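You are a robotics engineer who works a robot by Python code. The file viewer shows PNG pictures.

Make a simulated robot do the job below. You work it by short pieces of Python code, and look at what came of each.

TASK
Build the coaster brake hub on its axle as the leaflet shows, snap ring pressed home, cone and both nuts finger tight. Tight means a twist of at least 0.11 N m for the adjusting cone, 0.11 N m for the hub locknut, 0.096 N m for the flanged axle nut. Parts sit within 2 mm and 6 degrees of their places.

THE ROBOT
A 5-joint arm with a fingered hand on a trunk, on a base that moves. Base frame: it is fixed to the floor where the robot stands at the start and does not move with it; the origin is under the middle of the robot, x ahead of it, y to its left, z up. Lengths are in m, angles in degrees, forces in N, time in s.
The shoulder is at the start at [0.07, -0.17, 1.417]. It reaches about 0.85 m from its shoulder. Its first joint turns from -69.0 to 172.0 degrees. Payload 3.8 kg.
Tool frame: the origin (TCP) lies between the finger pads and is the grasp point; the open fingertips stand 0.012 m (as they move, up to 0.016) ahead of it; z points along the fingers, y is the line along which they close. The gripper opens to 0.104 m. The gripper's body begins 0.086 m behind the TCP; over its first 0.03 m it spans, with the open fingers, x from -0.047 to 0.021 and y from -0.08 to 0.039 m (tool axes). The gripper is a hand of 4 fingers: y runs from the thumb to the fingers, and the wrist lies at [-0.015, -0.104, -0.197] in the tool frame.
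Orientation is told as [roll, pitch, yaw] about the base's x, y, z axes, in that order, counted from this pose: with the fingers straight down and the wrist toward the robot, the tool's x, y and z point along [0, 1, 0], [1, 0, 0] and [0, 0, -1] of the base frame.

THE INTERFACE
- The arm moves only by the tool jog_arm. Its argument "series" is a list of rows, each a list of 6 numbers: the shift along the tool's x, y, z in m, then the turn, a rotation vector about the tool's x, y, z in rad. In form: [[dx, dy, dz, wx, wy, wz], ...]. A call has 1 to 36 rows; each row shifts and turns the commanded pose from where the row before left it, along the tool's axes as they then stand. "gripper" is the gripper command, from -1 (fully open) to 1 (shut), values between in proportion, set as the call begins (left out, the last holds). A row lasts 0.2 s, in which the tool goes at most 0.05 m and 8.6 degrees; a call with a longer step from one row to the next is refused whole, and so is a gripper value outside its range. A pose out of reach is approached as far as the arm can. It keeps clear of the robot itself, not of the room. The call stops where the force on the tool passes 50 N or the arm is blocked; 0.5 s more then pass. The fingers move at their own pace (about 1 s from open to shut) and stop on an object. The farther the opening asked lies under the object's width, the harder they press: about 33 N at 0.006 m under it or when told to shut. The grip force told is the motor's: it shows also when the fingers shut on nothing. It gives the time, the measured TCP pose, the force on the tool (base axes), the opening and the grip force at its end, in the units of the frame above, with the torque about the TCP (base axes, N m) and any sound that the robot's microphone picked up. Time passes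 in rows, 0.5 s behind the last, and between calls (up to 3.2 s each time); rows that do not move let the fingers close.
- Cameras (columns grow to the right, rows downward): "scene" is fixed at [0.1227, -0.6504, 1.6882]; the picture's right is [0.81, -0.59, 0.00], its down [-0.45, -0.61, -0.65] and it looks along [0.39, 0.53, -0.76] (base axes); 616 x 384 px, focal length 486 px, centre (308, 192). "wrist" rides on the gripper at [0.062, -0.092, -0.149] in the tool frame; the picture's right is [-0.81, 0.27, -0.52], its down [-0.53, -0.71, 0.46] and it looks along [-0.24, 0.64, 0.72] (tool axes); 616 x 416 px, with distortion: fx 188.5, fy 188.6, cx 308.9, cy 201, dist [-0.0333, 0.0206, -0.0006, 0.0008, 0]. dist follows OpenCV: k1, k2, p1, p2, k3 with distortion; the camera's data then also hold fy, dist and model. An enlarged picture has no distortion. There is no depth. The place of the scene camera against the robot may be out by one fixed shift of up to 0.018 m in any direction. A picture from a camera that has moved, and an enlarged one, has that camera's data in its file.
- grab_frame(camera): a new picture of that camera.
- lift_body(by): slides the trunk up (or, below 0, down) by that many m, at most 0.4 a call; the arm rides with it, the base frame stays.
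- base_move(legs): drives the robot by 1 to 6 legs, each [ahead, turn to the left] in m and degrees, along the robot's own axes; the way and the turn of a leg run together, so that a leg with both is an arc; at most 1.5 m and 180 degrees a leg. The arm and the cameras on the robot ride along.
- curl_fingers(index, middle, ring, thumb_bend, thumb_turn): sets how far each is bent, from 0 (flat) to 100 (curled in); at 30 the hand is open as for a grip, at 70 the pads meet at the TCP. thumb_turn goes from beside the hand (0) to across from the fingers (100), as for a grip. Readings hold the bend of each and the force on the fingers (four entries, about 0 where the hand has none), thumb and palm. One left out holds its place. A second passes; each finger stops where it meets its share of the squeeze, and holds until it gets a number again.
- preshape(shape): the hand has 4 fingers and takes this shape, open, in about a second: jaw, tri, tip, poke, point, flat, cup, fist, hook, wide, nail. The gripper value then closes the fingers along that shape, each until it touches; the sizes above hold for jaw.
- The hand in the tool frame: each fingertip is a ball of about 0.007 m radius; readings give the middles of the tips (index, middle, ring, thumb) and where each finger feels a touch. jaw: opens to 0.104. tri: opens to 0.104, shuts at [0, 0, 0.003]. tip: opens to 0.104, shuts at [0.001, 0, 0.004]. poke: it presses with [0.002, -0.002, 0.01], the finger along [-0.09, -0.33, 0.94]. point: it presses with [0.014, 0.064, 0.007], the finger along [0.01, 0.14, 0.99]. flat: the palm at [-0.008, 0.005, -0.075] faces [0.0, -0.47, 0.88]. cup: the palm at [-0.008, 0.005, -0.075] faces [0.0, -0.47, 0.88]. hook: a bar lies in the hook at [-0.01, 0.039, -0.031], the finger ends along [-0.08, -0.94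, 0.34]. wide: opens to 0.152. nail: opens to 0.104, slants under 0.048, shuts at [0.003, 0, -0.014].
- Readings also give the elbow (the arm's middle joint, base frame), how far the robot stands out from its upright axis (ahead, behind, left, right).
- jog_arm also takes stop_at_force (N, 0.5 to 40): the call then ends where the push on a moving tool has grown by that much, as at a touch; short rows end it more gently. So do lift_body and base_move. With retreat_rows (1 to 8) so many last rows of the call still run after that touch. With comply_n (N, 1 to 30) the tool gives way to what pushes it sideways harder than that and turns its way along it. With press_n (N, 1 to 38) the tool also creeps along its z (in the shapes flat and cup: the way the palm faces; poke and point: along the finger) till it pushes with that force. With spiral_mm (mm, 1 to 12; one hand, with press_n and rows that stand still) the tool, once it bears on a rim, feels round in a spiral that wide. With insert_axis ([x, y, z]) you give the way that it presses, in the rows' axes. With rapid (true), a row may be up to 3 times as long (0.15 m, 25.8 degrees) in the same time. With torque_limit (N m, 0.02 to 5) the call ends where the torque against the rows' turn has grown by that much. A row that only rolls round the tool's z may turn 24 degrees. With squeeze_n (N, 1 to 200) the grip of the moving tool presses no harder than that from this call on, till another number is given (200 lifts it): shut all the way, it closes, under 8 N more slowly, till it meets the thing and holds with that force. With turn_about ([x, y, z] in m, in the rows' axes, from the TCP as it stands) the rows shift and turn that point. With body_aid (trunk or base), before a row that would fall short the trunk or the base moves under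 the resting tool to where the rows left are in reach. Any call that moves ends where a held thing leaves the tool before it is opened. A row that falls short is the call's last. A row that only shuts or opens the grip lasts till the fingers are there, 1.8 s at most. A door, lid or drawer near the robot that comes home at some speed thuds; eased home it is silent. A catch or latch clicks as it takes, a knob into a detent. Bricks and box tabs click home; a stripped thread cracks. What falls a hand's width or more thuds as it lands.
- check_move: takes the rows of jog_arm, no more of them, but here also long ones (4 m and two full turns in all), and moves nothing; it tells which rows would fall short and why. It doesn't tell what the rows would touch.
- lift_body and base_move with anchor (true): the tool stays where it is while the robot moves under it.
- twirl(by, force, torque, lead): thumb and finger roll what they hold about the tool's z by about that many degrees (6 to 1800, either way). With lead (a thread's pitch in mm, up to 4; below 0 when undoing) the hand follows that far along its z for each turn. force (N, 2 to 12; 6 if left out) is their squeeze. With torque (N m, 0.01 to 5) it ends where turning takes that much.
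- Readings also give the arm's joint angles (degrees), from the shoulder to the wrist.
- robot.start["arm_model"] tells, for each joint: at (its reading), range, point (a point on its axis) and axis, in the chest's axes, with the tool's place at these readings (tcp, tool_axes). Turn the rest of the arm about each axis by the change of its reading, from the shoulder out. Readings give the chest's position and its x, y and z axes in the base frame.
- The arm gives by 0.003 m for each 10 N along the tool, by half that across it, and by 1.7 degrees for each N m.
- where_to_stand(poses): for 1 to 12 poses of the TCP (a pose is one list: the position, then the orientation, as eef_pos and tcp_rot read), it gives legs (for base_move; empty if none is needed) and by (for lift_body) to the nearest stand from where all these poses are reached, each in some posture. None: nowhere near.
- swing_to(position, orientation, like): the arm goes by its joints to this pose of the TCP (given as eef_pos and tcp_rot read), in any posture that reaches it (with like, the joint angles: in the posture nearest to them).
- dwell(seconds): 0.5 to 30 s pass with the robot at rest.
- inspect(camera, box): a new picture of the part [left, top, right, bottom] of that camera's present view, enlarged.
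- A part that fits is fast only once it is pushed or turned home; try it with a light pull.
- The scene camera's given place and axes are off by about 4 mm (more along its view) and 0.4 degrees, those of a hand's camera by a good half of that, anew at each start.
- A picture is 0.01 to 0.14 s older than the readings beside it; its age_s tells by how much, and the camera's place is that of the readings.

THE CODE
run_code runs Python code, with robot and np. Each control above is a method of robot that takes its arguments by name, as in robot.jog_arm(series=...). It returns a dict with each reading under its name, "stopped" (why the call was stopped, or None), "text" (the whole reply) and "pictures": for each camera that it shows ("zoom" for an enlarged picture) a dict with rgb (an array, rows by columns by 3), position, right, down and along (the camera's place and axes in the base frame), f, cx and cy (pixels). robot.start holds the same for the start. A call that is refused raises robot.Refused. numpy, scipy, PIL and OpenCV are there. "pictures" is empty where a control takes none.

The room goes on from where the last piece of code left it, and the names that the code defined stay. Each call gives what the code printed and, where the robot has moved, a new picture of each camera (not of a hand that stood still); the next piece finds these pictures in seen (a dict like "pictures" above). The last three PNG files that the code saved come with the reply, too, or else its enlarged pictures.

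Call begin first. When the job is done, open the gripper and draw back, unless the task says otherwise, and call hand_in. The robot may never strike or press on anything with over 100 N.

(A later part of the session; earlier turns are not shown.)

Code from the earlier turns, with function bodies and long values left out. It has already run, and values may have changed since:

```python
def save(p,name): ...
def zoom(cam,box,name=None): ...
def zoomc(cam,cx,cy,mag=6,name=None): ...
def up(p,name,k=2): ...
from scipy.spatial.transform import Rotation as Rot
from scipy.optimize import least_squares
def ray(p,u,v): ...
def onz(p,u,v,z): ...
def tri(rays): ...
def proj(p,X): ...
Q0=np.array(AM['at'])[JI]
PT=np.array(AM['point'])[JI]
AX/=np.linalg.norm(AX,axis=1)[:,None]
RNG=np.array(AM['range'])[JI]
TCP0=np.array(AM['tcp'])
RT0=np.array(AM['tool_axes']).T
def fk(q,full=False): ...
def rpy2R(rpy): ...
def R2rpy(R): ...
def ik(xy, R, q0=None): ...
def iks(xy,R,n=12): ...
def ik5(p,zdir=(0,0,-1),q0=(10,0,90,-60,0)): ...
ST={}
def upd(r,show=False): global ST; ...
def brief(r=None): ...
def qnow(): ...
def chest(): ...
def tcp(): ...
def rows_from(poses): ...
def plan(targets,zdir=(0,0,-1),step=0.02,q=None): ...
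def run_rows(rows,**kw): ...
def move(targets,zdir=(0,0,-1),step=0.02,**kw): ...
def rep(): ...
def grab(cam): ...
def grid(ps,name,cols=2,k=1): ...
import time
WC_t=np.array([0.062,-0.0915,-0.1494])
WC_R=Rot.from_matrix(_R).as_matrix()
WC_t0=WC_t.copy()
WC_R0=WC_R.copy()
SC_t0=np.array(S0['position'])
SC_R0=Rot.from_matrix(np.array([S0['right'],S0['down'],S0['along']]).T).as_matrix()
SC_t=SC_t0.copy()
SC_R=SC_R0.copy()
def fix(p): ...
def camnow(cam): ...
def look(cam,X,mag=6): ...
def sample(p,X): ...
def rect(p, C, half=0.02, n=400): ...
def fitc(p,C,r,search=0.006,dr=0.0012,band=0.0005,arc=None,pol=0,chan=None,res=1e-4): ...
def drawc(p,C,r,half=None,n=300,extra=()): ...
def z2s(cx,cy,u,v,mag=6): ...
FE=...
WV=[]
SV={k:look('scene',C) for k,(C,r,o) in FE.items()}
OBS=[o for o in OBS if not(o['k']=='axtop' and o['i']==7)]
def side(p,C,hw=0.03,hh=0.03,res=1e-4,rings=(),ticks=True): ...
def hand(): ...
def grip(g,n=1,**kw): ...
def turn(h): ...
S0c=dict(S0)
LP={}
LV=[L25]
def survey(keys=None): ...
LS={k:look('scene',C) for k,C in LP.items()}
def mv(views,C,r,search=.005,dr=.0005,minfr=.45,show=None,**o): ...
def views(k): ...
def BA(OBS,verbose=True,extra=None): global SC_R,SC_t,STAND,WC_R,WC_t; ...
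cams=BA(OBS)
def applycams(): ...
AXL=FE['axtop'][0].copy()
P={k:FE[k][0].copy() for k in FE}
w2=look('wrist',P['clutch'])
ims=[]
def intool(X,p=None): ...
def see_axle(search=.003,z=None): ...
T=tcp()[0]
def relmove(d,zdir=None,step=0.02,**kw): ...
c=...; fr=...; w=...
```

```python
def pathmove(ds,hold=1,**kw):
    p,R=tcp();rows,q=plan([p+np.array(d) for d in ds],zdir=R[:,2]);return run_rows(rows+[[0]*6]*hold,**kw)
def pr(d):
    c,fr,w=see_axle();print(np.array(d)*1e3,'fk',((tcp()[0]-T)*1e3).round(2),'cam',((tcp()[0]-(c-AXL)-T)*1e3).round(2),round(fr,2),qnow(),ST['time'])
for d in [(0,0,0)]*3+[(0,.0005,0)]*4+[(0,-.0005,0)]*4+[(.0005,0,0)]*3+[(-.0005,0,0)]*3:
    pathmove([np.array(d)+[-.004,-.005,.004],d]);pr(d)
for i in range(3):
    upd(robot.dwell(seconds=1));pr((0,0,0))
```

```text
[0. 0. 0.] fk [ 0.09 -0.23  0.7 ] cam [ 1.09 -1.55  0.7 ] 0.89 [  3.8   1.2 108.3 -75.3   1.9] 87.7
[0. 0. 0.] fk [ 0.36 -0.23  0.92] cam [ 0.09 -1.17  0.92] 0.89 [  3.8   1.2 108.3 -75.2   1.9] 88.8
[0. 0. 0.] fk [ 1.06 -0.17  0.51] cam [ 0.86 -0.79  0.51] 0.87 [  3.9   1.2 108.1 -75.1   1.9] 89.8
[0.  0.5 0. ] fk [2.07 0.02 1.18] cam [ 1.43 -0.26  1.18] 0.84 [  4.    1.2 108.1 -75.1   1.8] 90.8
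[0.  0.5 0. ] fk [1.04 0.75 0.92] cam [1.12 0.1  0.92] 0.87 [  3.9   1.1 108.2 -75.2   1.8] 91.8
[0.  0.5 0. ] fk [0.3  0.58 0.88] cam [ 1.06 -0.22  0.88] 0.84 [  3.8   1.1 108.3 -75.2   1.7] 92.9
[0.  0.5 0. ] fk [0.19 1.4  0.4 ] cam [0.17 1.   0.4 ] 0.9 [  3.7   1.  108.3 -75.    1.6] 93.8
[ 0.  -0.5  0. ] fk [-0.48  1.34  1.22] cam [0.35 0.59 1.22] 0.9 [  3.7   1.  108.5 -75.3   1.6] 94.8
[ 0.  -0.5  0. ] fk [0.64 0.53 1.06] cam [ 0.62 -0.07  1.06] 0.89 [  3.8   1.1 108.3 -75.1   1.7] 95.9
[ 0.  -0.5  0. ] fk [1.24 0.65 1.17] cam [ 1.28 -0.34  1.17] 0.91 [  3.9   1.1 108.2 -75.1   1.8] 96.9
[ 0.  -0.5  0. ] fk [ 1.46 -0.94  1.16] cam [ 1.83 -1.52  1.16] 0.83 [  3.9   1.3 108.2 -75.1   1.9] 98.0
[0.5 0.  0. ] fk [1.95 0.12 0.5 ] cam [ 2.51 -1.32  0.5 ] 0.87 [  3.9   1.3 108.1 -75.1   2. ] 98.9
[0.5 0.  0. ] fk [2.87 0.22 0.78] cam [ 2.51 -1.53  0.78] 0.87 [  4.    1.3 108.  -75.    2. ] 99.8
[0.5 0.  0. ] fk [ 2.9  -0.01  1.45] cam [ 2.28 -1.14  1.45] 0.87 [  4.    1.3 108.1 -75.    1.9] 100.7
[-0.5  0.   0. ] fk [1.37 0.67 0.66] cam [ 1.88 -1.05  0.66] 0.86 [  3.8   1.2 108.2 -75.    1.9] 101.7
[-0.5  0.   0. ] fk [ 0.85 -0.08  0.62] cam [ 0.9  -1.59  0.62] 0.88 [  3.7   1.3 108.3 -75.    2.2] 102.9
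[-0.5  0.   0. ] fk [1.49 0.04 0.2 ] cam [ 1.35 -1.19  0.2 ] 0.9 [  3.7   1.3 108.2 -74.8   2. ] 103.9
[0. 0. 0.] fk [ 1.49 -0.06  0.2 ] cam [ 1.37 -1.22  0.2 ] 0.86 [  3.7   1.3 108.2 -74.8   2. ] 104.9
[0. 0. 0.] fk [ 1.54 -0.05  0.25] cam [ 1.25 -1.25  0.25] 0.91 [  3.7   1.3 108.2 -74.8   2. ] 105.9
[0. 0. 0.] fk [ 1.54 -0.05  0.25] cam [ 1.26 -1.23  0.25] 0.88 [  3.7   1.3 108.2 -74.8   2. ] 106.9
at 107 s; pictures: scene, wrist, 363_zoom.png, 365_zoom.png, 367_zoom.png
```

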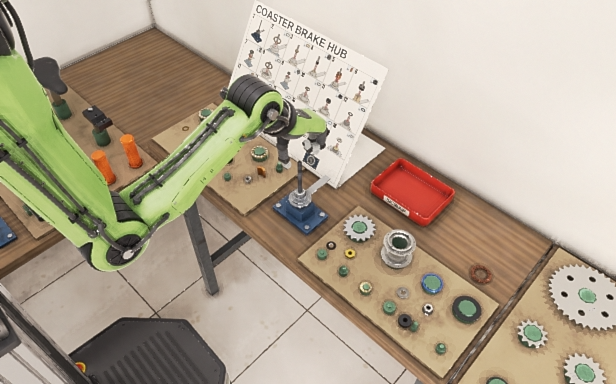

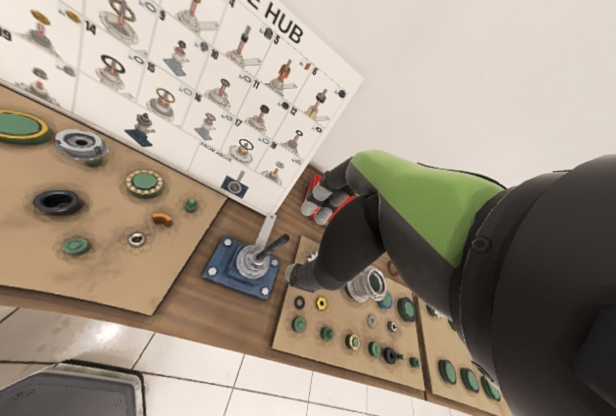

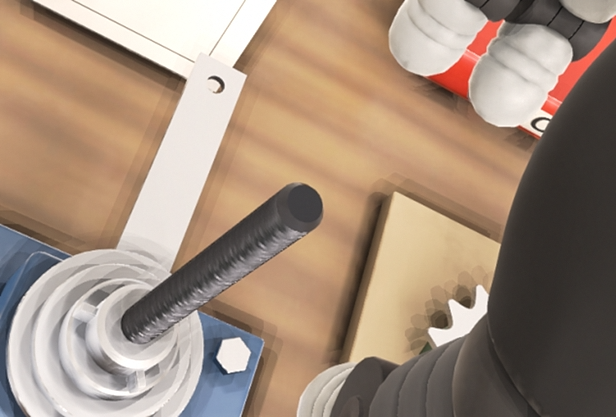

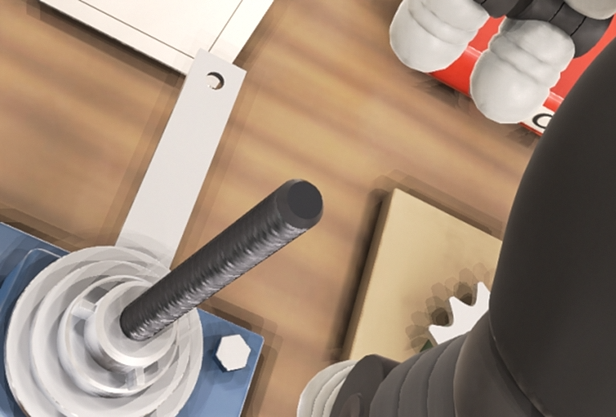

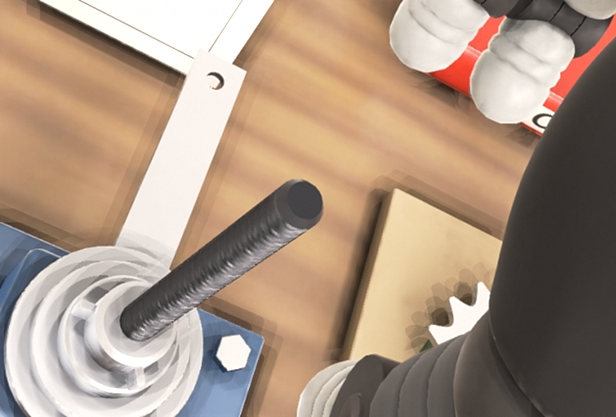

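```python
move([(AXL[0]-0.03,AXL[1]-0.012,1.04)]);rep()
def Rtool(yaw,tilt=0,pitch=0):
    # yaw: azimuth of tool y; tilt: hand leans to its ring finger side about the pinch axis
    return rpy2R([0,0,yaw])@Rot.from_euler('y',tilt,degrees=True).as_matrix()@Rot.from_euler('x',pitch,degrees=True).as_matrix()
print(Rtool(0,20).T@[0,0,-1])
def Rz(h): return Rot.from_euler('z',h,degrees=True).as_matrix()
def ik_an(pxy,R):
    """all exact solutions for chest-frame xy and orientation (trunk height free): scan q1,q2 pairs"""
    a=R@(RT0.T@AX[4]);w=R@(RT0.T@(PT[3]-TCP0))
    out=[]
    best=[]
    for q1 in np.arange(-66,171,2.):
        R1=Rot.from_rotvec(AX[0]*np.radians(q1-Q0[0])).as_matrix()
        a0=R1.T@a
        # n(q2).a0=0
        k=AX[1];n=AX[2];A=(n-k*(k@n))@a0;B=np.cross(k,n)@a0;Cc=(k@n)*(k@a0);m=np.hypot(A,B)
        if m<abs(Cc): continue
        for sg in(1,-1):
            q2=Q0[1]+np.degrees(np.arctan2(B,A)+sg*np.arccos(-Cc/m));q2=(q2+90)%360-90
            if not RNG[1,0]-3<q2<RNG[1,1]+3: continue
            R2=Rot.from_rotvec(AX[1]*np.radians(q2-Q0[1])).as_matrix()
            q4=np.arange(2,145,2.)
            Wl=Rot.from_rotvec(np.radians(q4-Q0[2])[:,None]*AX[2]).apply(PT[3]-PT[2])+PT[2]
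            W=((Wl-PT[1])@R2.T+PT[1]-PT[0])@R1.T+PT[0]
            d=np.hypot(W[:,0]-w[0]-pxy[0],W[:,1]-w[1]-pxy[1]);i=d.argmin()
            if d[i]<0.02: best.append((d[i],q1,q2,q4[i]))
    best.sort();seen_=[]
    for d,q1,q2,q4 in best:
        if any(abs(q1-s[0])<12 and abs(q2-s[1])<15 and abs(q4-s[2])<15 for s in seen_): continue
        seen_.append((q1,q2,q4))
        R3=fk(np.array([q1,q2,q4,0,0]))[1];a3=R3@(RT0.T@AX[4])
        Rm=fk(np.array([q1,q2,q4,Q0[3],Q0[4]]))[1]@RT0.T;n=Rm@AX[2]
        q6=np.degrees(np.arctan2(np.cross(a3,a)@n,a3@a))
        R4=fk(np.array([q1,q2,q4,q6,0]))[1];q7=np.degrees(Rot.from_matrix(R@R4.T).as_rotvec()@a)
        q,z,e=ik(np.array(pxy),R,np.array([q1,q2,q4,q6,q7]))
        if e<1e-4 and not any(np.abs(q-o[0]).max()<1 for o in out): out.append((q,z))
    return out
def stands(X,yaw,tilt,hs=range(-20,101,10),base=(0,0),zmax=1.487,pitch=0):
    res=[]
    for h in hs:
        pc=Rz(h).T@(np.array(X)-[base[0],base[1],0])
        for q,z in ik_an(pc[:2],Rz(h).T@Rtool(yaw,tilt,pitch)):
            zc=X[2]-z
            if 0.9<zc<zmax:
                el=Rz(h)@fk(q,True)[2][2]+[base[0],base[1],zc];res.append((h,round(zc,3),np.round(q).astype(int).tolist(),np.round(el,2).tolist()))
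    return res
t0=time.time()
X=np.array([AXL[0],AXL[1],0.898])
for yaw,tilt in [(-49,0),(11,0),(11,20),(71,0),(-109,0),(-109,20),(-109,40)]:
    print('yaw',yaw,'tilt',tilt)
    for r in stands(X,yaw,tilt): print('   ',r)
print(time.time()-t0)
```

```text
t 107.9 tcp [ 0.4895 -0.1017  1.0401] [ 0.1 -0.2  5.4] eef [ 0.4896 -0.1024  1.0396] q [  1.6   1.  119.1 -83.5   1.9] F [0.5, 0.4, -0.1] open 0.0514 grip 0.1 
[-0.342   0.      0.9397]
yaw -49 tilt 0
    (40, np.float64(1.31), [-10, 37, 122, -114, 95], [0.28, -0.25, 1.04])
    (50, np.float64(1.433), [-23, 38, 104, -92, 111], [0.28, -0.25, 1.17])
yaw 11 tilt 0
    (0, np.float64(1.386), [7, -8, 97, -68, -13], [0.14, -0.12, 1.06])
    (30, np.float64(1.288), [-64, 130, 127, -51, 146], [0.46, -0.23, 1.36])
    (40, np.float64(1.317), [-60, 101, 125, -53, 125], [0.43, -0.3, 1.32])
yaw 11 tilt 20
    (20, np.float64(1.186), [-43, 124, 128, -25, 144], [0.36, -0.35, 1.3])
    (30, np.float64(1.274), [-48, 97, 122, -29, 124], [0.36, -0.38, 1.28])
    (40, np.float64(1.366), [-48, 70, 110, -23, 105], [0.32, -0.37, 1.27])
    (50, np.float64(1.483), [-40, 47, 86, -9, 88], [0.28, -0.31, 1.29])
yaw 71 tilt 0
    (20, np.float64(1.15), [-37, 131, 116, 13, 93], [0.36, -0.32, 1.31])
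    (30, np.float64(1.272), [-51, 111, 111, 4, 78], [0.4, -0.33, 1.33])
    (40, np.float64(1.345), [-56, 93, 104, 4, 68], [0.41, -0.32, 1.33])
    (50, np.float64(1.402), [-58, 77, 94, 8, 60], [0.4, -0.3, 1.34])
yaw -109 tilt 0
yaw -109 tilt 20
    (50, np.float64(1.424), [-9, 30, 95, -114, 163], [0.29, -0.18, 1.13])
yaw -109 tilt 40
    (70, np.float64(1.473), [-27, 33, 86, -100, -163], [0.32, -0.15, 1.21])
5.8884851932525635
at 108 s; pictures: scene, wrist
```

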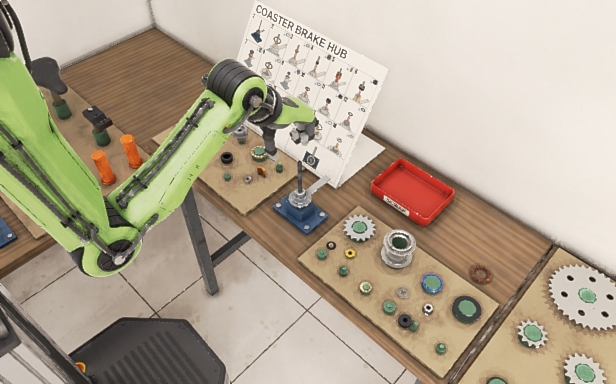

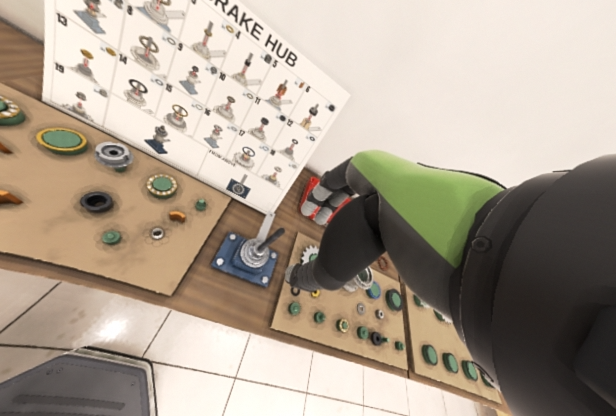

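```python
def table(X,yaws,tilts,hs):
    for tilt in tilts:
        for yaw in yaws:
            r=stands(X,yaw,tilt,hs)
            print('tilt',tilt,'yaw',yaw,[(a[0],float(a[1]),a[2]) for a in r])
t0=time.time()
print('axle');table(X,[131,71,11,-49,-169,-109],[0,12],range(-10,111,10))
for k,n in (('shoeA',18),('shoeB',55.4),('shoeC',24.4)):
    print(k,LP[k]);table(LP[k]*[1,1,0]+[0,0,.839],[n-90,n+90],[0,12],range(10,131,10))
print(time.time()-t0)
```

```text
axle
tilt 0 yaw 131 [(30, 1.232, [-58, 132, 92, 50, 42])]
tilt 0 yaw 71 [(20, 1.15, [-37, 131, 116, 13, 93]), (30, 1.272, [-51, 111, 111, 4, 78]), (40, 1.345, [-56, 93, 104, 4, 68]), (50, 1.402, [-58, 77, 94, 8, 60])]
tilt 0 yaw 11 [(0, 1.386, [7, -8, 97, -68, -13]), (30, 1.288, [-64, 130, 127, -51, 146]), (40, 1.317, [-60, 101, 125, -53, 125])]
tilt 0 yaw -49 [(40, 1.31, [-10, 37, 122, -114, 95]), (50, 1.433, [-23, 38, 104, -92, 111])]
tilt 0 yaw -169 []
tilt 0 yaw -109 []
tilt 12 yaw 131 [(30, 1.209, [-60, 138, 85, 62, 51])]
tilt 12 yaw 71 [(20, 0.908, [-13, 141, 97, 58, 120]), (20, 1.089, [-32, 133, 107, 34, 104]), (30, 1.252, [-51, 114, 103, 22, 88]), (40, 1.327, [-57, 98, 96, 21, 79]), (50, 1.38, [-60, 83, 88, 24, 72]), (60, 1.422, [-61, 70, 78, 29, 67])]
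tilt 12 yaw 11 [(20, 1.2, [-48, 134, 129, -33, 149]), (30, 1.269, [-52, 108, 126, -38, 130]), (40, 1.346, [-50, 78, 117, -36, 108])]
tilt 12 yaw -49 [(40, 1.319, [-19, 41, 126, -101, 109]), (50, 1.397, [-33, 45, 115, -86, 127]), (60, 1.447, [-42, 46, 106, -76, 141]), (70, 1.48, [-49, 44, 98, -68, 153])]
tilt 12 yaw -169 []
tilt 12 yaw -109 []
shoeA [0.4669 0.2699 0.839 ]
tilt 0 yaw -72 [(80, 1.408, [11, 23, 68, -111, 141])]
tilt 0 yaw 108 [(60, 1.087, [-37, 131, 114, 12, 96]), (70, 1.21, [-50, 111, 110, 4, 81]), (80, 1.284, [-55, 93, 103, 4, 70]), (100, 1.396, [-56, 62, 81, 15, 56]), (110, 1.445, [-52, 50, 64, 24, 51]), (120, 1.487, [-45, 39, 41, 38, 48])]
tilt 12 yaw -72 [(90, 1.479, [3, 25, 59, -93, 158])]
tilt 12 yaw 108 [(60, 1.025, [-32, 133, 105, 34, 107]), (70, 1.19, [-50, 113, 102, 21, 90]), (80, 1.266, [-56, 97, 95, 21, 81]), (100, 1.364, [-59, 69, 76, 29, 69]), (110, 1.4, [-58, 57, 63, 37, 66]), (130, 1.44, [-46, 37, 21, 62, 62])]
shoeB [0.4201 0.2034 0.839 ]
tilt 0 yaw -34.6 [(90, 1.412, [-23, 30, 101, -101, 131])]
tilt 0 yaw 145.4 [(60, 1.154, [-48, 129, 113, 28, 58]), (70, 1.249, [-61, 114, 107, 23, 48]), (130, 1.428, [-66, 38, 55, 51, 25])]
tilt 12 yaw -34.6 [(90, 1.331, [-33, 38, 121, -106, 144]), (100, 1.414, [-39, 34, 105, -90, 155]), (110, 1.484, [-39, 30, 87, -76, 162])]
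tilt 12 yaw 145.4 [(60, 1.109, [-46, 136, 106, 45, 70]), (70, 1.228, [-62, 121, 101, 36, 60])]
shoeC [0.5091 0.0546 0.839 ]
tilt 0 yaw -65.6 []
tilt 0 yaw 114.4 [(40, 1.129, [-45, 128, 108, 30, 69]), (50, 1.235, [-57, 112, 102, 24, 57]), (60, 1.295, [-62, 97, 96, 24, 50]), (70, 1.338, [-65, 83, 88, 27, 44]), (80, 1.371, [-66, 70, 80, 31, 40]), (100, 1.422, [-62, 47, 56, 46, 35])]
tilt 12 yaw -65.6 [(70, 1.402, [-21, 33, 98, -98, 146])]
tilt 12 yaw 114.4 [(40, 1.068, [-41, 133, 100, 49, 81]), (50, 1.208, [-58, 118, 95, 39, 69]), (60, 1.271, [-64, 104, 89, 38, 62])]
17.989627838134766
at 108 s; pictures: none, as the robot has not moved
```

```python
move([(0.44,-0.11,1.04)])
upd(robot.preshape(shape='tip'));grip(0.3);hand()
ims=[];imw=[]
def snap():
    p,R=tcp();ims.append(look('scene',p+[0,0,.04],4));imw.append(look('wrist',p,2.5))
for kw in [dict(middle=10,ring=10),dict(index=58,thumb_bend=58),dict(index=61,thumb_bend=61),dict(index=62,thumb_bend=62),dict(index=50,thumb_bend=50),dict(middle=0,ring=0)]:
    upd(robot.curl_fingers(**kw));print(kw);hand()
    if len(ims)<4 and ('middle' in kw or kw.get('index') in (61,50)): snap()
print(ST['text'])
grid(ims,'a.png');grid(imw,'b.png')
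```

```text
tip open 0.0351 bend [57.0, 93.0, 95.0, 56.0, 100.0] tips [[0.0005, 0.0239, 0.0044], [-0.0085, -0.004, -0.048], [-0.0244, -0.0063, -0.0564], [-0.0005, -0.0244, 0.0028]] ff [0.0, 0.1, 0.0, 0.0, 0.0, 0.0] grip 0.0
{'middle': 10, 'ring': 10}
fingers open 0.0367 bend [56.0, 71.0, 75.0, 56.0, 100.0] tips [[0.0003, 0.0244, 0.0046], [-0.0111, 0.019, -0.013], [-0.0262, 0.0103, -0.021], [0.0002, -0.0264, 0.0028]] ff [0.1, 0.0, 0.0, 0.0, 0.0, 0.0] grip 0.1
{'index': 58, 'thumb_bend': 58}
fingers open 0.0347 bend [57.0, 25.0, 34.0, 52.0, 100.0] tips [[0.0055, 0.0235, 0.0042], [-0.0113, 0.0681, -0.0031], [-0.0284, 0.0563, -0.0085], [0.0, -0.024, 0.0029]] ff [0.0, 0.0, 0.1, 0.1, 0.0, 0.1] grip 0.0
{'index': 61, 'thumb_bend': 61}
fingers open 0.0238 bend [61.0, 10.0, 13.0, 60.0, 100.0] tips [[0.0063, 0.0182, 0.0036], [-0.011, 0.0918, -0.008], [-0.0301, 0.0826, -0.0115], [0.0012, -0.0204, 0.003]] ff [0.0, 0.0, 0.0, 0.1, 0.1, 0.0] grip 0.1
{'index': 62, 'thumb_bend': 62}
fingers open 0.0215 bend [62.0, 10.0, 10.0, 62.0, 100.0] tips [[0.0044, 0.0171, 0.0037], [-0.011, 0.0918, -0.008], [-0.0311, 0.0868, -0.0142], [0.0012, -0.0193, 0.0022]] ff [0.0, 0.1, 0.0, 0.0, 0.0, 0.0] grip 0.0
{'index': 50, 'thumb_bend': 50}
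fingers open 0.0519 bend [50.0, 10.0, 10.0, 46.0, 100.0] tips [[0.0066, 0.0333, 0.0041], [-0.011, 0.0918, -0.008], [-0.0311, 0.0868, -0.0142], [-0.0016, -0.0339, 0.0024]] ff [0.0, 0.0, 0.0, 0.0, 0.1, 0.0] grip 0.1
{'middle': 0, 'ring': 0}
fingers open 0.0519 bend [50.0, 0.0, 0.0, 38.0, 100.0] tips [[0.0066, 0.0333, 0.0041], [-0.0116, 0.106, -0.0192], [-0.0328, 0.0982, -0.0233], [-0.0016, -0.0339, 0.0024]] ff [0.0, 0.0, 0.0, 0.1, 0.0, 0.1] grip 0.1
time: 118.7
eef_pos: [0.4397, -0.1123, 1.0418]
tcp_rot: [-0.2, 0.5, 5.1]
ft_force: [0.7, 0.4, 0.5]
mean force: [0.09, 0.0, 0.14]
ft_torque: [0.02, -0.04, -0.01]
opening: 0.0519
grip_force: 0.1
shape: fingers
bend: [50.0, 0.0, 0.0, 38.0, 100.0]
finger forces: [0.0, 0.0, 0.0, 0.1, 0.0, 0.1]
fingertips: [[0.0066, 0.0333, 0.0041], [-0.0116, 0.106, -0.0192], [-0.0328, 0.0982, -0.0233], [-0.0016, -0.0339, 0.0024]]
joint angles: [-6.2, 1.7, 0.0, 128.0, 0.0, -85.4, 2.4]
elbow: [0.0857, -0.1714, 1.1176]
trunk travel left (down, up): [-0.909, 0.031]
robot x, y, heading: [0.0021, -0.0019, 6.9]
stands out: [0.538, 0.272, 0.309, 0.309]
chest position: [0.0002, 0.0006, 1.4562]
chest axes: [[0.9927, 0.1205, 0.0], [-0.1205, 0.9927, 0.0001], [0.0, -0.0001, 1.0]]
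at 119 s; pictures: scene, wrist, a.png, b.png
```

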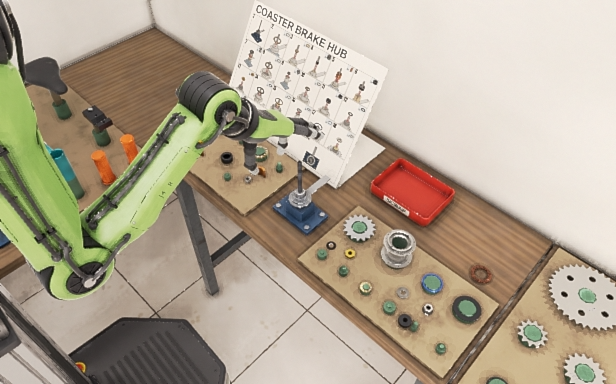

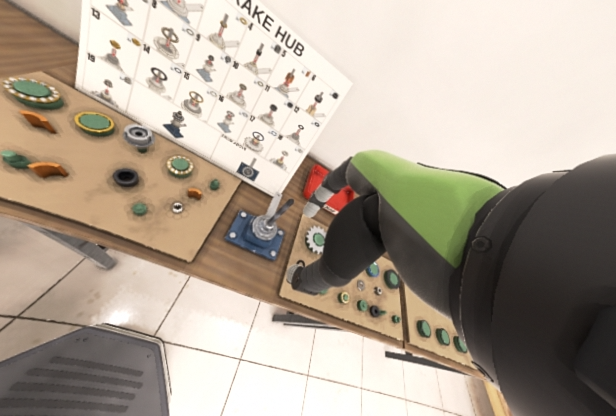

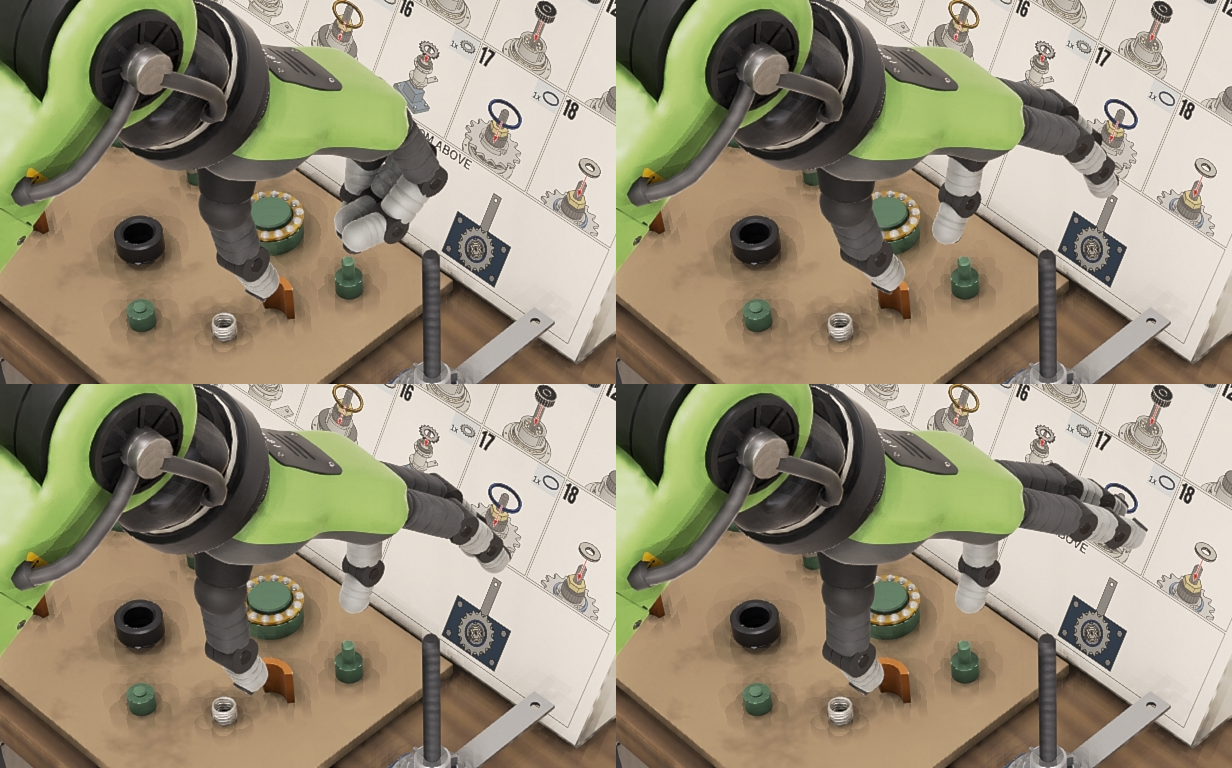

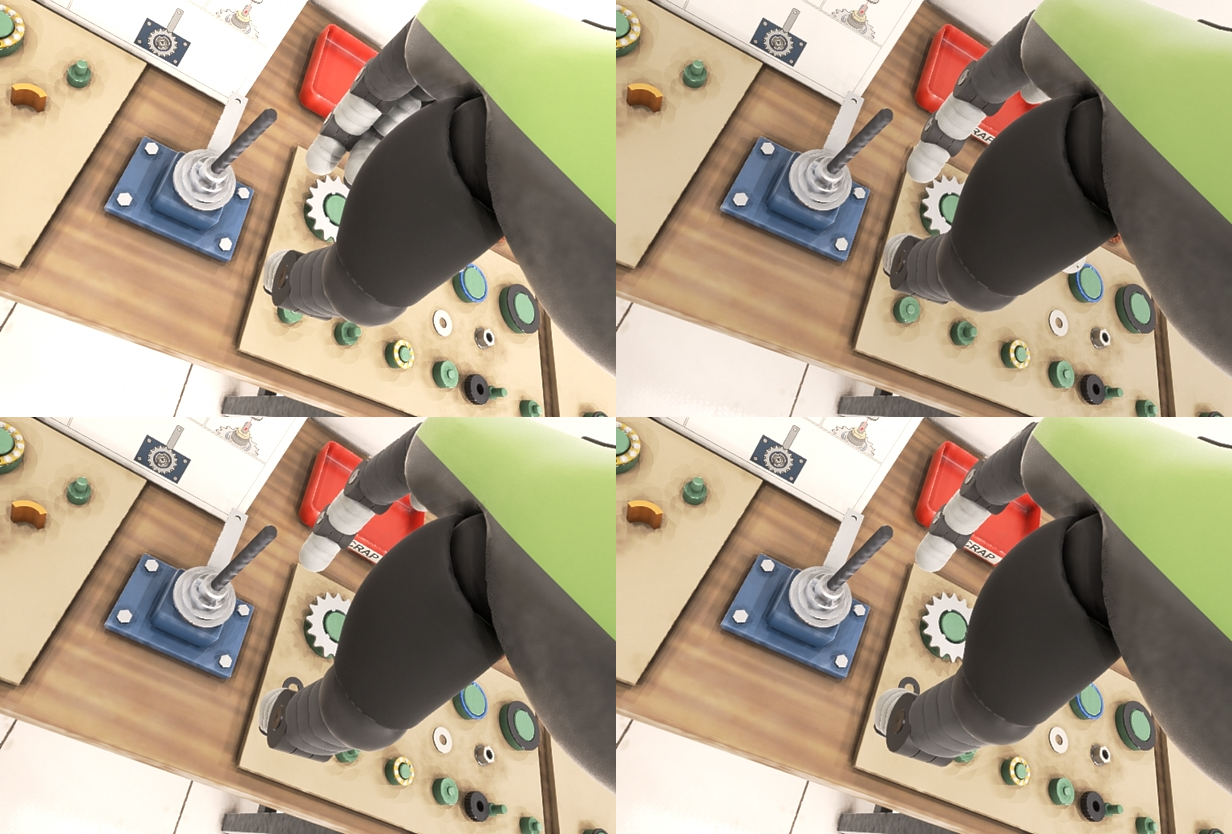

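```python
def lift(dz,force=None):
    kw={} if force is None else dict(stop_at_force=float(force))
    r=upd(robot.lift_body(by=float(dz),**kw));return r
def place_pt(X,pt,n=2,**kw):
    "move so that the tool point pt comes to X (upright tool)"
    c,Rc=chest();R=tcp()[1]
    for i in range(3):
        T=np.array(X)-R@np.array(pt);q,e=ik5(Rc.T@(T-c),Rc.T@[0,0,-1],qnow());R=Rc@fk(q)[1]
    return move([T],**kw)
upd(robot.curl_fingers(index=60,thumb_bend=60));hand()
place_pt([AXL[0],AXL[1],1.02],[-0.009,0,0]);rep()
for xo in (-0.009,0.0,0.012):
    place_pt([AXL[0],AXL[1],tcp()[0][2]],[xo,0,0])
    if xo==-0.009: lift(0.925-tcp()[0][2],3);rep()
    r=lift(0.893-tcp()[0][2],2);rep();print('axle top in tool',intool(AXL),ST['finger forces'],ST.get('touches'))
    if xo==-0.009: print(r['text']);s=look('scene',tcp()[0]+[0,0,.04],4);w=look('wrist',tcp()[0],2.5)
    lift(0.012)
grid([s,w],'a.png')
```

```text
fingers open 0.0261 bend [60.0, 0.0, 0.0, 39.0, 100.0] tips [[0.0065, 0.0194, 0.0046], [-0.0116, 0.106, -0.0192], [-0.0328, 0.0982, -0.0233], [0.0011, -0.0211, 0.0033]] ff [0.0, 0.0, 0.0, 0.0, 0.0, 0.1] grip 0.1
t 121.2 tcp [ 0.5206 -0.0804  1.019 ] [ 0.1 -0.1  8.9] eef [ 0.5199 -0.0813  1.0193] q [  5.8  -1.5 109.5 -78.2  -2.3] F [-0.9, 1.0, -0.4] open 0.0261 grip 0.1 
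t 128.0 tcp [ 0.5177 -0.0832  0.9249] [ 0.1 -0.   8.8] eef [ 0.5193 -0.0825  0.9247] q [  5.3  -1.4 109.9 -78.2  -2.2] F [1.0, 0.1, 0.8] open 0.0261 grip 0.0 
t 130.6 tcp [ 0.5195 -0.081   0.8948] [ 0.1 -0.1  8.8] eef [ 0.5188 -0.0819  0.8941] q [  5.5  -1.4 110.2 -78.6  -2.2] F [-0.1, 0.1, -0.2] open 0.0261 grip 0.2 
axle top in tool [-0.0094 -0.0011 -0.0808] [0.0, 0.0, 0.0, 0.0, 0.0, 0.0] None
time: 130.6
eef_pos: [0.5188, -0.0819, 0.8941]
tcp_rot: [0.2, -0.1, 8.8]
ft_force: [-0.1, 0.1, -0.2]
ft_torque: [0.04, 0.02, -0.01]
opening: 0.0261
grip_force: 0.2
shape: fingers
bend: [60.0, 0.0, 0.0, 41.0, 100.0]
finger forces: [0.0, 0.0, 0.0, 0.0, 0.0, 0.0]
fingertips: [[0.0065, 0.0194, 0.0046], [-0.0116, 0.106, -0.0192], [-0.0328, 0.0982, -0.0233], [0.0011, -0.0211, 0.0033]]
joint angles: [5.5, -1.4, 0.0, 110.2, 0.0, -78.6, -2.2]
elbow: [0.1487, -0.145, 0.9943]
trunk travel left (down, up): [-0.783, 0.157]
robot x, y, heading: [0.0021, -0.0019, 6.9]
stands out: [0.621, 0.272, 0.309, 0.309]
chest position: [0.0013, 0.0011, 1.3308]
chest axes: [[0.9927, 0.1205, -0.0002], [-0.1205, 0.9927, 0.0002], [0.0002, -0.0002, 1.0]]
t 133.3 tcp [ 0.5195 -0.091   0.8924] [0.  0.  7.3] eef [ 0.5206 -0.0911  0.892 ] q [  5.4  -0.3 110.  -78.4  -0.4] F [1.0, 0.1, -0.5] open 0.0261 grip 0.1 
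axle top in tool [ 0.0005  0.0003 -0.0833] [0.0, 0.1, 0.1, 0.0, 0.0, 0.0] None
t 135.9 tcp [ 0.5205 -0.1028  0.8926] [-0.2 -0.   5.2] eef [ 0.5202 -0.103   0.892 ] q [  5.2   1.4 110.4 -78.6   2. ] F [0.0, 0.1, -0.6] open 0.0261 grip 0.2 
axle top in tool [ 0.012   0.0004 -0.0831] [0.1, 0.0, 0.0, 0.1, 0.0, 0.0] None
at 137 s; pictures: scene, wrist, a.png
```

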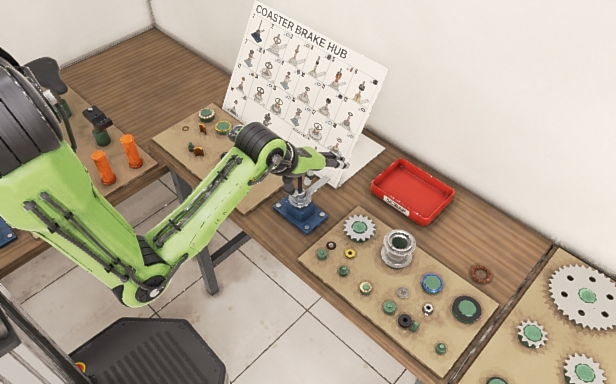

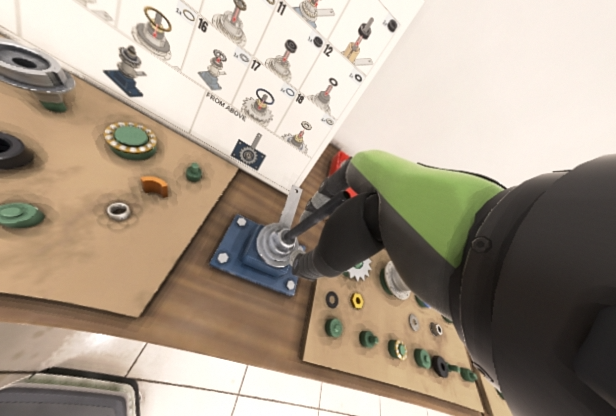

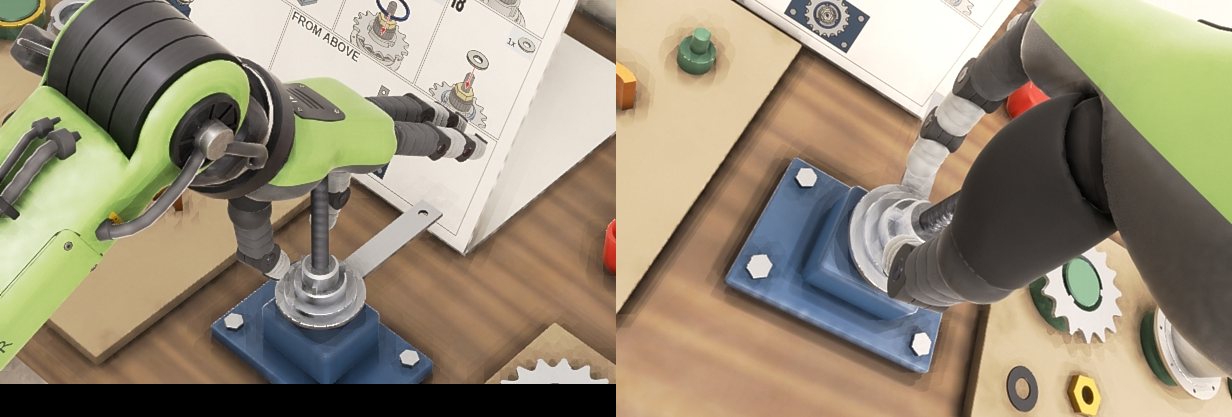

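```python
upd(robot.curl_fingers(index=52,thumb_bend=52));hand()
for xo in (0.012,0.0):
    place_pt([AXL[0],AXL[1],tcp()[0][2]],[xo,0,0])
    r=lift(0.876-tcp()[0][2],2);rep();print('axle top in tool',intool(AXL),ST['finger forces']);print(r['text'][-500:] if r['stopped'] else '')
    lift(0.902-tcp()[0][2])
lift(0.12);rep()
```

```text
fingers open 0.0473 bend [52.0, 0.0, 0.0, 37.0, 100.0] tips [[0.0055, 0.0304, 0.004], [-0.0116, 0.106, -0.0192], [-0.0328, 0.0982, -0.0233], [-0.0003, -0.0323, 0.0036]] ff [0.1, 0.0, 0.0, 0.0, 0.0, 0.1] grip 0.0
t 139.8 tcp [ 0.5211 -0.1016  0.8887] [0.2 0.3 4.7] eef [ 0.5222 -0.1014  0.8885] q [  5.7   1.3 109.8 -78.8   2.6] F [-0.2, -1.0, 1.0] open 0.0472 grip 1.2 the force on the tool changed by as much as was asked; the commanded pose is now the measured one
axle top in tool [ 0.0115 -0.0009 -0.087 ] [0.0, 0.1, 0.0, 0.0, 0.0, 1.4]
28, 0.0982, -0.0233], [-0.0003, -0.0323, 0.0036]]
joint angles: [5.7, 1.3, 0.0, 109.8, 0.0, -78.8, 2.6]
elbow: [0.1519, -0.1625, 0.989]
trunk travel left (down, up): [-0.779, 0.161]
robot x, y, heading: [0.0021, -0.0019, 6.9]
stands out: [0.621, 0.272, 0.309, 0.309]
chest position: [-0.0008, -0.0002, 1.3259]
chest axes: [[0.9927, 0.1205, 0.0], [-0.1205, 0.9927, 0.0001], [0.0, -0.0001, 1.0]]
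stopped: the force on the tool changed by as much as was asked; the commanded pose is now the measured one
t 143.0 tcp [ 0.5203 -0.0934  0.8875] [-0.2 -0.1  7.2] eef [ 0.5211 -0.0926  0.8872] q [  5.6   0.  109.9 -78.4  -0.3] F [1.2, 0.1, 1.8] open 0.0472 grip 0.4 the force on the tool changed by as much as was asked; the commanded pose is now the measured one
axle top in tool [ 0.0026 -0.     -0.0882] [0.1, 0.0, 0.0, 0.0, 0.0, 2.0]
982, -0.0233], [-0.0003, -0.0323, 0.0036]]
joint angles: [5.6, 0.0, 0.0, 109.9, 0.0, -78.4, -0.3]
elbow: [0.151, -0.151, 0.9894]
trunk travel left (down, up): [-0.776, 0.164]
robot x, y, heading: [0.0021, -0.0019, 6.9]
stands out: [0.622, 0.272, 0.309, 0.309]
chest position: [-0.0006, -0.0012, 1.3244]
chest axes: [[0.9927, 0.1206, -0.0001], [-0.1206, 0.9927, 0.0003], [0.0001, -0.0003, 1.0]]
stopped: the force on the tool changed by as much as was asked; the commanded pose is now the measured one
t 145.9 tcp [ 0.521  -0.0918  1.0204] [-0.2 -0.2  7.2] eef [ 0.5206 -0.0944  1.0197] q [  5.5   0.  109.8 -78.1  -0.3] F [0.1, 0.0, 0.1] open 0.0472 grip 0.1
at 146 s; pictures: scene, wrist
```

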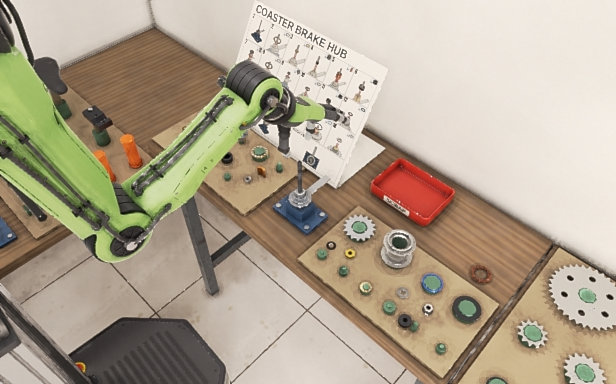

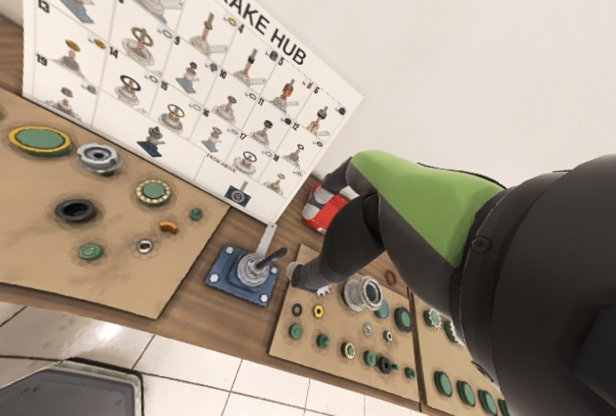

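```python
move([(0.46,-0.10,1.08)]);lift(1.40-chest()[0][2])
upd(robot.preshape(shape='tri'));grip(0.3);hand()
turn(27.5)
move([(0.455,0.025,0.95),(0.455,0.025,0.845)]);rep()
w=look('wrist',tcp()[0]-[0,0,.02],2.5);save(w,'a.png')
```

```text
tri open 0.0343 bend [57.0, 57.0, 95.0, 57.0, 100.0] tips [[0.0079, 0.0237, 0.004], [-0.009, 0.0237, 0.0047], [-0.0248, -0.007, -0.0563], [0.0003, -0.0237, 0.0032]] ff [0.1, 0.0, 0.0, 0.1, 0.0, 0.1] grip 0.0
chest [ 0.0005 -0.0004  1.3999] heading 27.32 [-0.0, -0.0006, 27.3]
t 155.3 tcp [0.4556 0.0246 0.846 ] [-0.2 -0.1 22.7] eef [0.4543 0.023  0.8458] q [-12.5   4.5 104.5 -55.1   7. ] F [-0.4, -0.3, 0.8] open 0.0367 grip 0.0
at 155 s; pictures: scene, wrist, a.png
```

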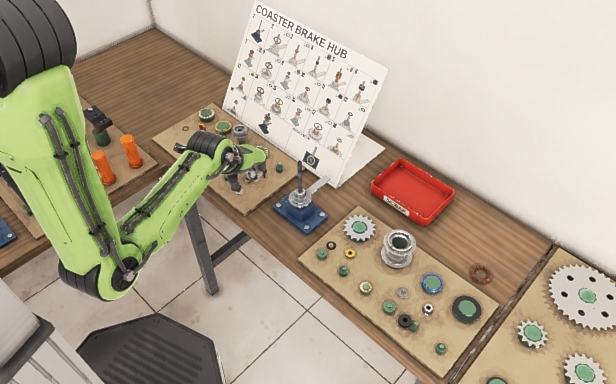

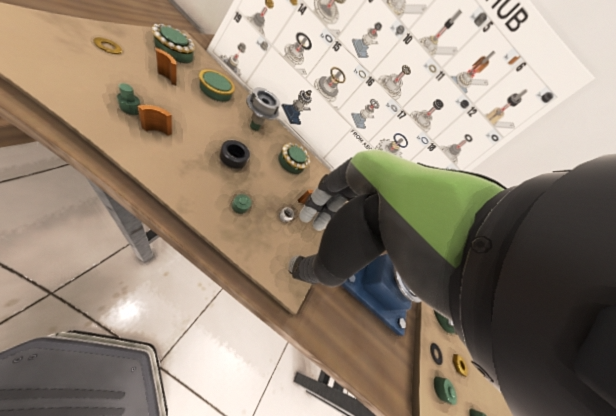

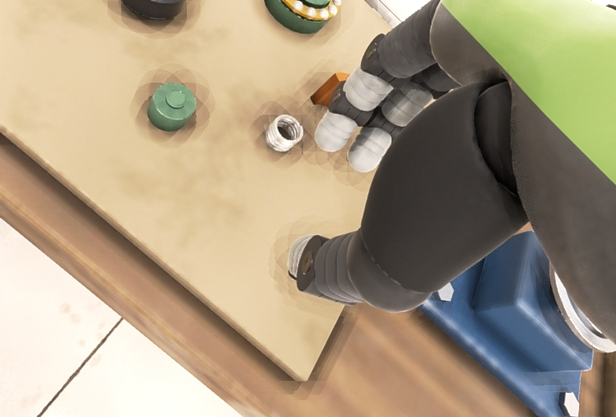

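```python
move([(0.452,0.016,0.836)]);rep()
r=move([(0.452,0.016,0.820)],step=0.001,stop_at_force=2);rep();hand()
print(r['text'])
upd(robot.dwell(seconds=1));rep()
def loc(k,C,r,search=.004,dr=.0002,mag=6,**o):
    w=look('wrist',C,mag);c,rr,e,fr=fitc(w,C,r,search=search,dr=dr,**o);return c,rr,fr,w
rays=[]
for k in ('bwasher','clutch','driver','ret2'):
    C,r_,o=FE[k];c,rr,fr,w=loc(k,C,r_,**o);print(k,(c-C)*1e3,rr,fr)
move([(0.452,0.016,0.90)])
```

```text
t 156.1 tcp [0.4509 0.0165 0.8353] [ 0.1  0.3 21.5] eef [0.4503 0.0151 0.8352] q [-13.5   5.2 103.2 -53.2   8.7] F [0.1, -0.1, -0.4] open 0.0367 grip 0.0 
STOPPED: stopped in row 16: the force on the tool changed by as much as was asked; the commanded pose now lies on the row's line, as far along as the tool got
t 159.7 tcp [0.4532 0.0169 0.8209] [ 0.3 -0.1 21.4] eef [0.4538 0.0168 0.8212] q [-13.    5.1  99.7 -49.8   8.8] F [0.3, -0.4, -0.2] open 0.037 grip 0.1 stopped in row 16: the force on the tool changed by as much as was asked; the commanded pose now lies on the row's line, as far along as the tool got
tri open 0.037 bend [56.0, 56.0, 95.0, 55.0, 100.0] tips [[0.0078, 0.0247, 0.0042], [-0.0099, 0.0254, 0.0037], [-0.025, -0.0079, -0.0549], [0.0001, -0.0265, 0.0029]] ff [0.0, 0.3, 0.0, 0.0, 0.1, 0.0] grip 0.1
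time: 159.7
eef_pos: [0.4538, 0.0168, 0.8212]
tcp_rot: [0.2, -0.3, 21.4]
ft_force: [0.3, -0.4, -0.2]
ft_torque: [-0.01, -0.03, 0.01]
opening: 0.037
grip_force: 0.1
shape: tri
bend: [56.0, 56.0, 95.0, 55.0, 100.0]
finger forces: [0.0, 0.3, 0.0, 0.0, 0.1, 0.0]
fingertips: [[0.0078, 0.0247, 0.0042], [-0.0099, 0.0254, 0.0037], [-0.025, -0.0079, -0.0549], [0.0001, -0.0265, 0.0029]]
joint angles: [-13.0, 5.1, 0.0, 99.7, 0.0, -49.8, 8.8]
elbow: [0.1146, -0.1679, 1.0617]
joints allow a turn about the tool's z of: [0.0, 0.0]
trunk travel left (down, up): [-0.852, 0.088]
robot x, y, heading: [-0.0, -0.0006, 27.3]
stands out: [0.471, 0.272, 0.309, 0.309]
chest position: [0.0005, 0.0001, 1.3999]
chest axes: [[0.8888, 0.4582, 0.0001], [-0.4582, 0.8888, 0.0001], [0.0, -0.0001, 1.0]]
stopped in row 16: the force on the tool changed by as much as was asked; the commanded pose now lies on the row's line, as far along as the tool got
t 160.7 tcp [0.4537 0.0169 0.8214] [ 0.  -0.2 21.8] eef [0.4538 0.0166 0.8212] q [-13.    5.1  99.8 -49.8   8.3] F [0.13, -0.05, 0.5] open 0.037 grip 0.0 
bwasher [0.2662 1.616  0.    ] 0.009287033819131244 0.7111111111111111
clutch [0.1647 0.518  0.    ] 0.009352893909079342 1.0
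driver [0.4448 0.6184 0.    ] 0.0049543668279899 0.7
ret2 [0.4496 0.4372 0.    ] 0.013598527889151892 0.6222222222222222
at 162 s; pictures: scene, wrist, 425_zoom.png, 426_zoom.png, 427_zoom.png
```

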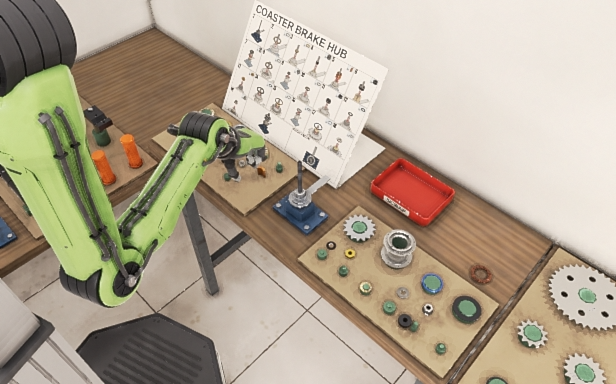

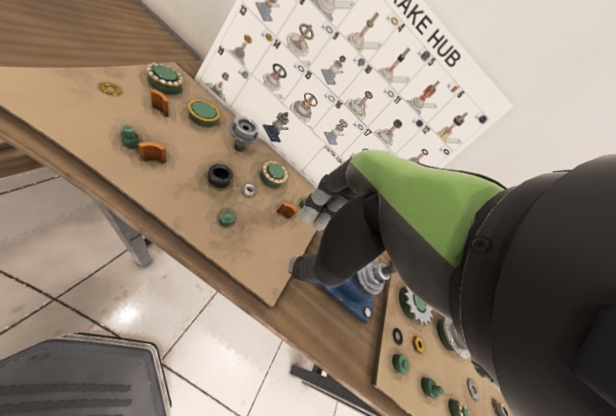

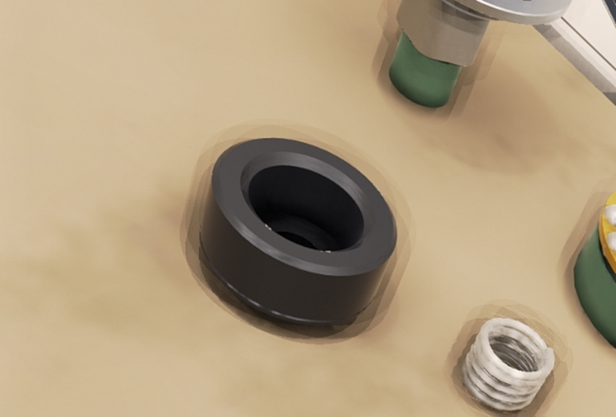

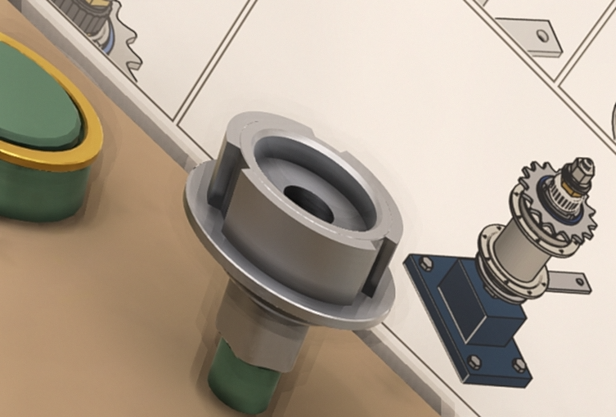

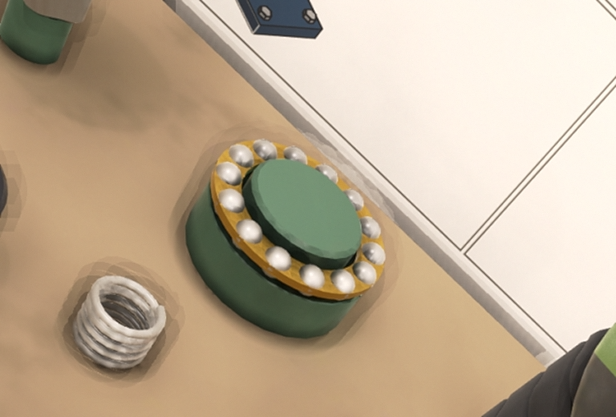

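```python
def ik5(p,down=(0,0,-1),q0=(10,0,90,-60,0),dn=(0,0,1),pt=(0,0,0)):
    down=np.array(down,float);dn=np.array(dn,float);pt=np.array(pt,float)
    def f(q):
        pp,Rq=fk(q)
        return np.r_[(pp+Rq@pt-p)*5,Rq@dn-down]
    r=least_squares(f,np.clip(q0,RNG[:,0]+.01,RNG[:,1]-.01),bounds=(RNG[:,0],RNG[:,1]),xtol=1e-12,ftol=1e-12,gtol=1e-12)
    return r.x,np.linalg.norm(r.fun)
def dnv(tilt=0,pitch=0): return Rtool(0,tilt,pitch).T@[0,0,-1]
def plan(targets,dn=(0,0,1),step=0.02,q=None,pt=(0,0,0),qs=None):
    c,Rc=chest();q=qnow() if q is None else q;pt=np.array(pt,float)
    p,R=fk(q);poses=[(p,R)];down=Rc.T@[0,0,-1.]
    dn=R.T@down if dn is None else np.array(dn,float)
    for T in np.atleast_2d(targets):
        T=Rc.T@(np.array(T)-c);p0,R0=poses[-1];d0=R0.T@down;p0=p0+R0@pt
        ang=np.degrees(np.arccos(np.clip(d0@dn,-1,1)))
        n=max(1,int(np.ceil(np.linalg.norm(T-p0)/step-1e-6)),int(np.ceil(ang/3)))
        for i in range(1,n+1):
            d=d0+(dn-d0)*i/n;d/=np.linalg.norm(d)
            q1,e=ik5(p0+(T-p0)*i/n,down,q,d,pt)
            if e>1e-3 or np.abs(q1-q).max()>20: raise RuntimeError('unreachable %s q=%s'%(p0+(T-p0)*i/n,q1))
            m=int(np.ceil(np.degrees(Rot.from_matrix(fk(q)[1].T@fk(q1)[1]).magnitude())/6))
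            for j in range(1,max(m,1)+1): poses.append(fk(q+(q1-q)*j/max(m,1)))
            q=q1
            if qs is not None: qs.append(q)
    return rows_from(poses),q
SHORT='out of reach, approached as far as the arm can'
def run_rows(rows,**kw):
    for i in range(0,len(rows),36):
        r=upd(robot.jog_arm(series=rows[i:i+36],**kw))
        if SHORT in r: print('SHORT:',r[SHORT]);raise RuntimeError('fell short')
        if r['stopped']: print('STOPPED:',r['stopped'][:90]);break
    return r
def move(targets,dn=(0,0,1),step=0.02,pt=(0,0,0),hold=0,**kw):
    rows,q=plan(targets,dn,step,pt=pt);return run_rows(rows+[[0]*6]*hold,**kw)
TV=[]
for T,ti,pi in [((0.46,0.04,0.95),0,0),((0.46,0.03,0.95),22,0),((0.46,0.05,0.95),0,25),((0.47,0.05,0.96),0,-25),((0.47,0.0,0.99),-15,0),((0.47,0.02,0.97),15,-20)]:
    try: move([T],dnv(ti,pi),hold=1)
    except RuntimeError as e: print(e);continue
    rep();v={}
    for k in ('bwasher','clutch','driver','ret2','ret1'):
        w=look('wrist',FE[k][0])
        if w is not None: v[k]=w
    TV.append(v)
move([(0.46,0.04,0.95)])
```

```text
t 163.1 tcp [0.4619 0.0396 0.9484] [-0.   0.2 22.9] eef [0.4612 0.0389 0.9495] q [ -8.1   3.7 121.6 -76.8   6.1] F [-0.7, -0.7, 0.6] open 0.037 grip 0.1 
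t 165.1 tcp [0.4584 0.0295 0.9509] [21.8  0.3 -6. ] eef [0.4579 0.0285 0.9509] q [-15.6   8.5 124.1 -67.1  46.1] F [-0.4, -0.6, -0.2] open 0.037 grip 0.1 
t 168.2 tcp [0.4606 0.0505 0.9507] [ 0.1 24.8 17.5] eef [0.4599 0.0503 0.9512] q [   9.     2.   108.4 -105.4    9.7] F [0.3, -0.2, 0.5] open 0.037 grip 0.0 
t 172.1 tcp [0.4698 0.0493 0.9593] [  0.1 -24.7  26.5] eef [0.4696 0.0482 0.9586] q [-20.7   4.  121.2 -38.8   4.4] F [0.0, 0.0, 0.1] open 0.037 grip 0.2 
t 174.6 tcp [0.4715 0.     0.9907] [-15.3  -0.2  37.1] eef [0.4716 0.     0.9896] q [ -8.2   8.8 129.7 -82.4 -10.6] F [0.1, 0.6, 1.0] open 0.037 grip 0.2 
t 177.8 tcp [0.4685 0.0198 0.9706] [ 16.  -19.4   9.9] eef [0.4694 0.019  0.9697] q [-22.7  13.  124.9 -44.1  31.9] F [0.2, 0.5, 0.3] open 0.037 grip 0.0
at 180 s; pictures: scene, wrist, 463_zoom.png, 464_zoom.png, 465_zoom.png
```

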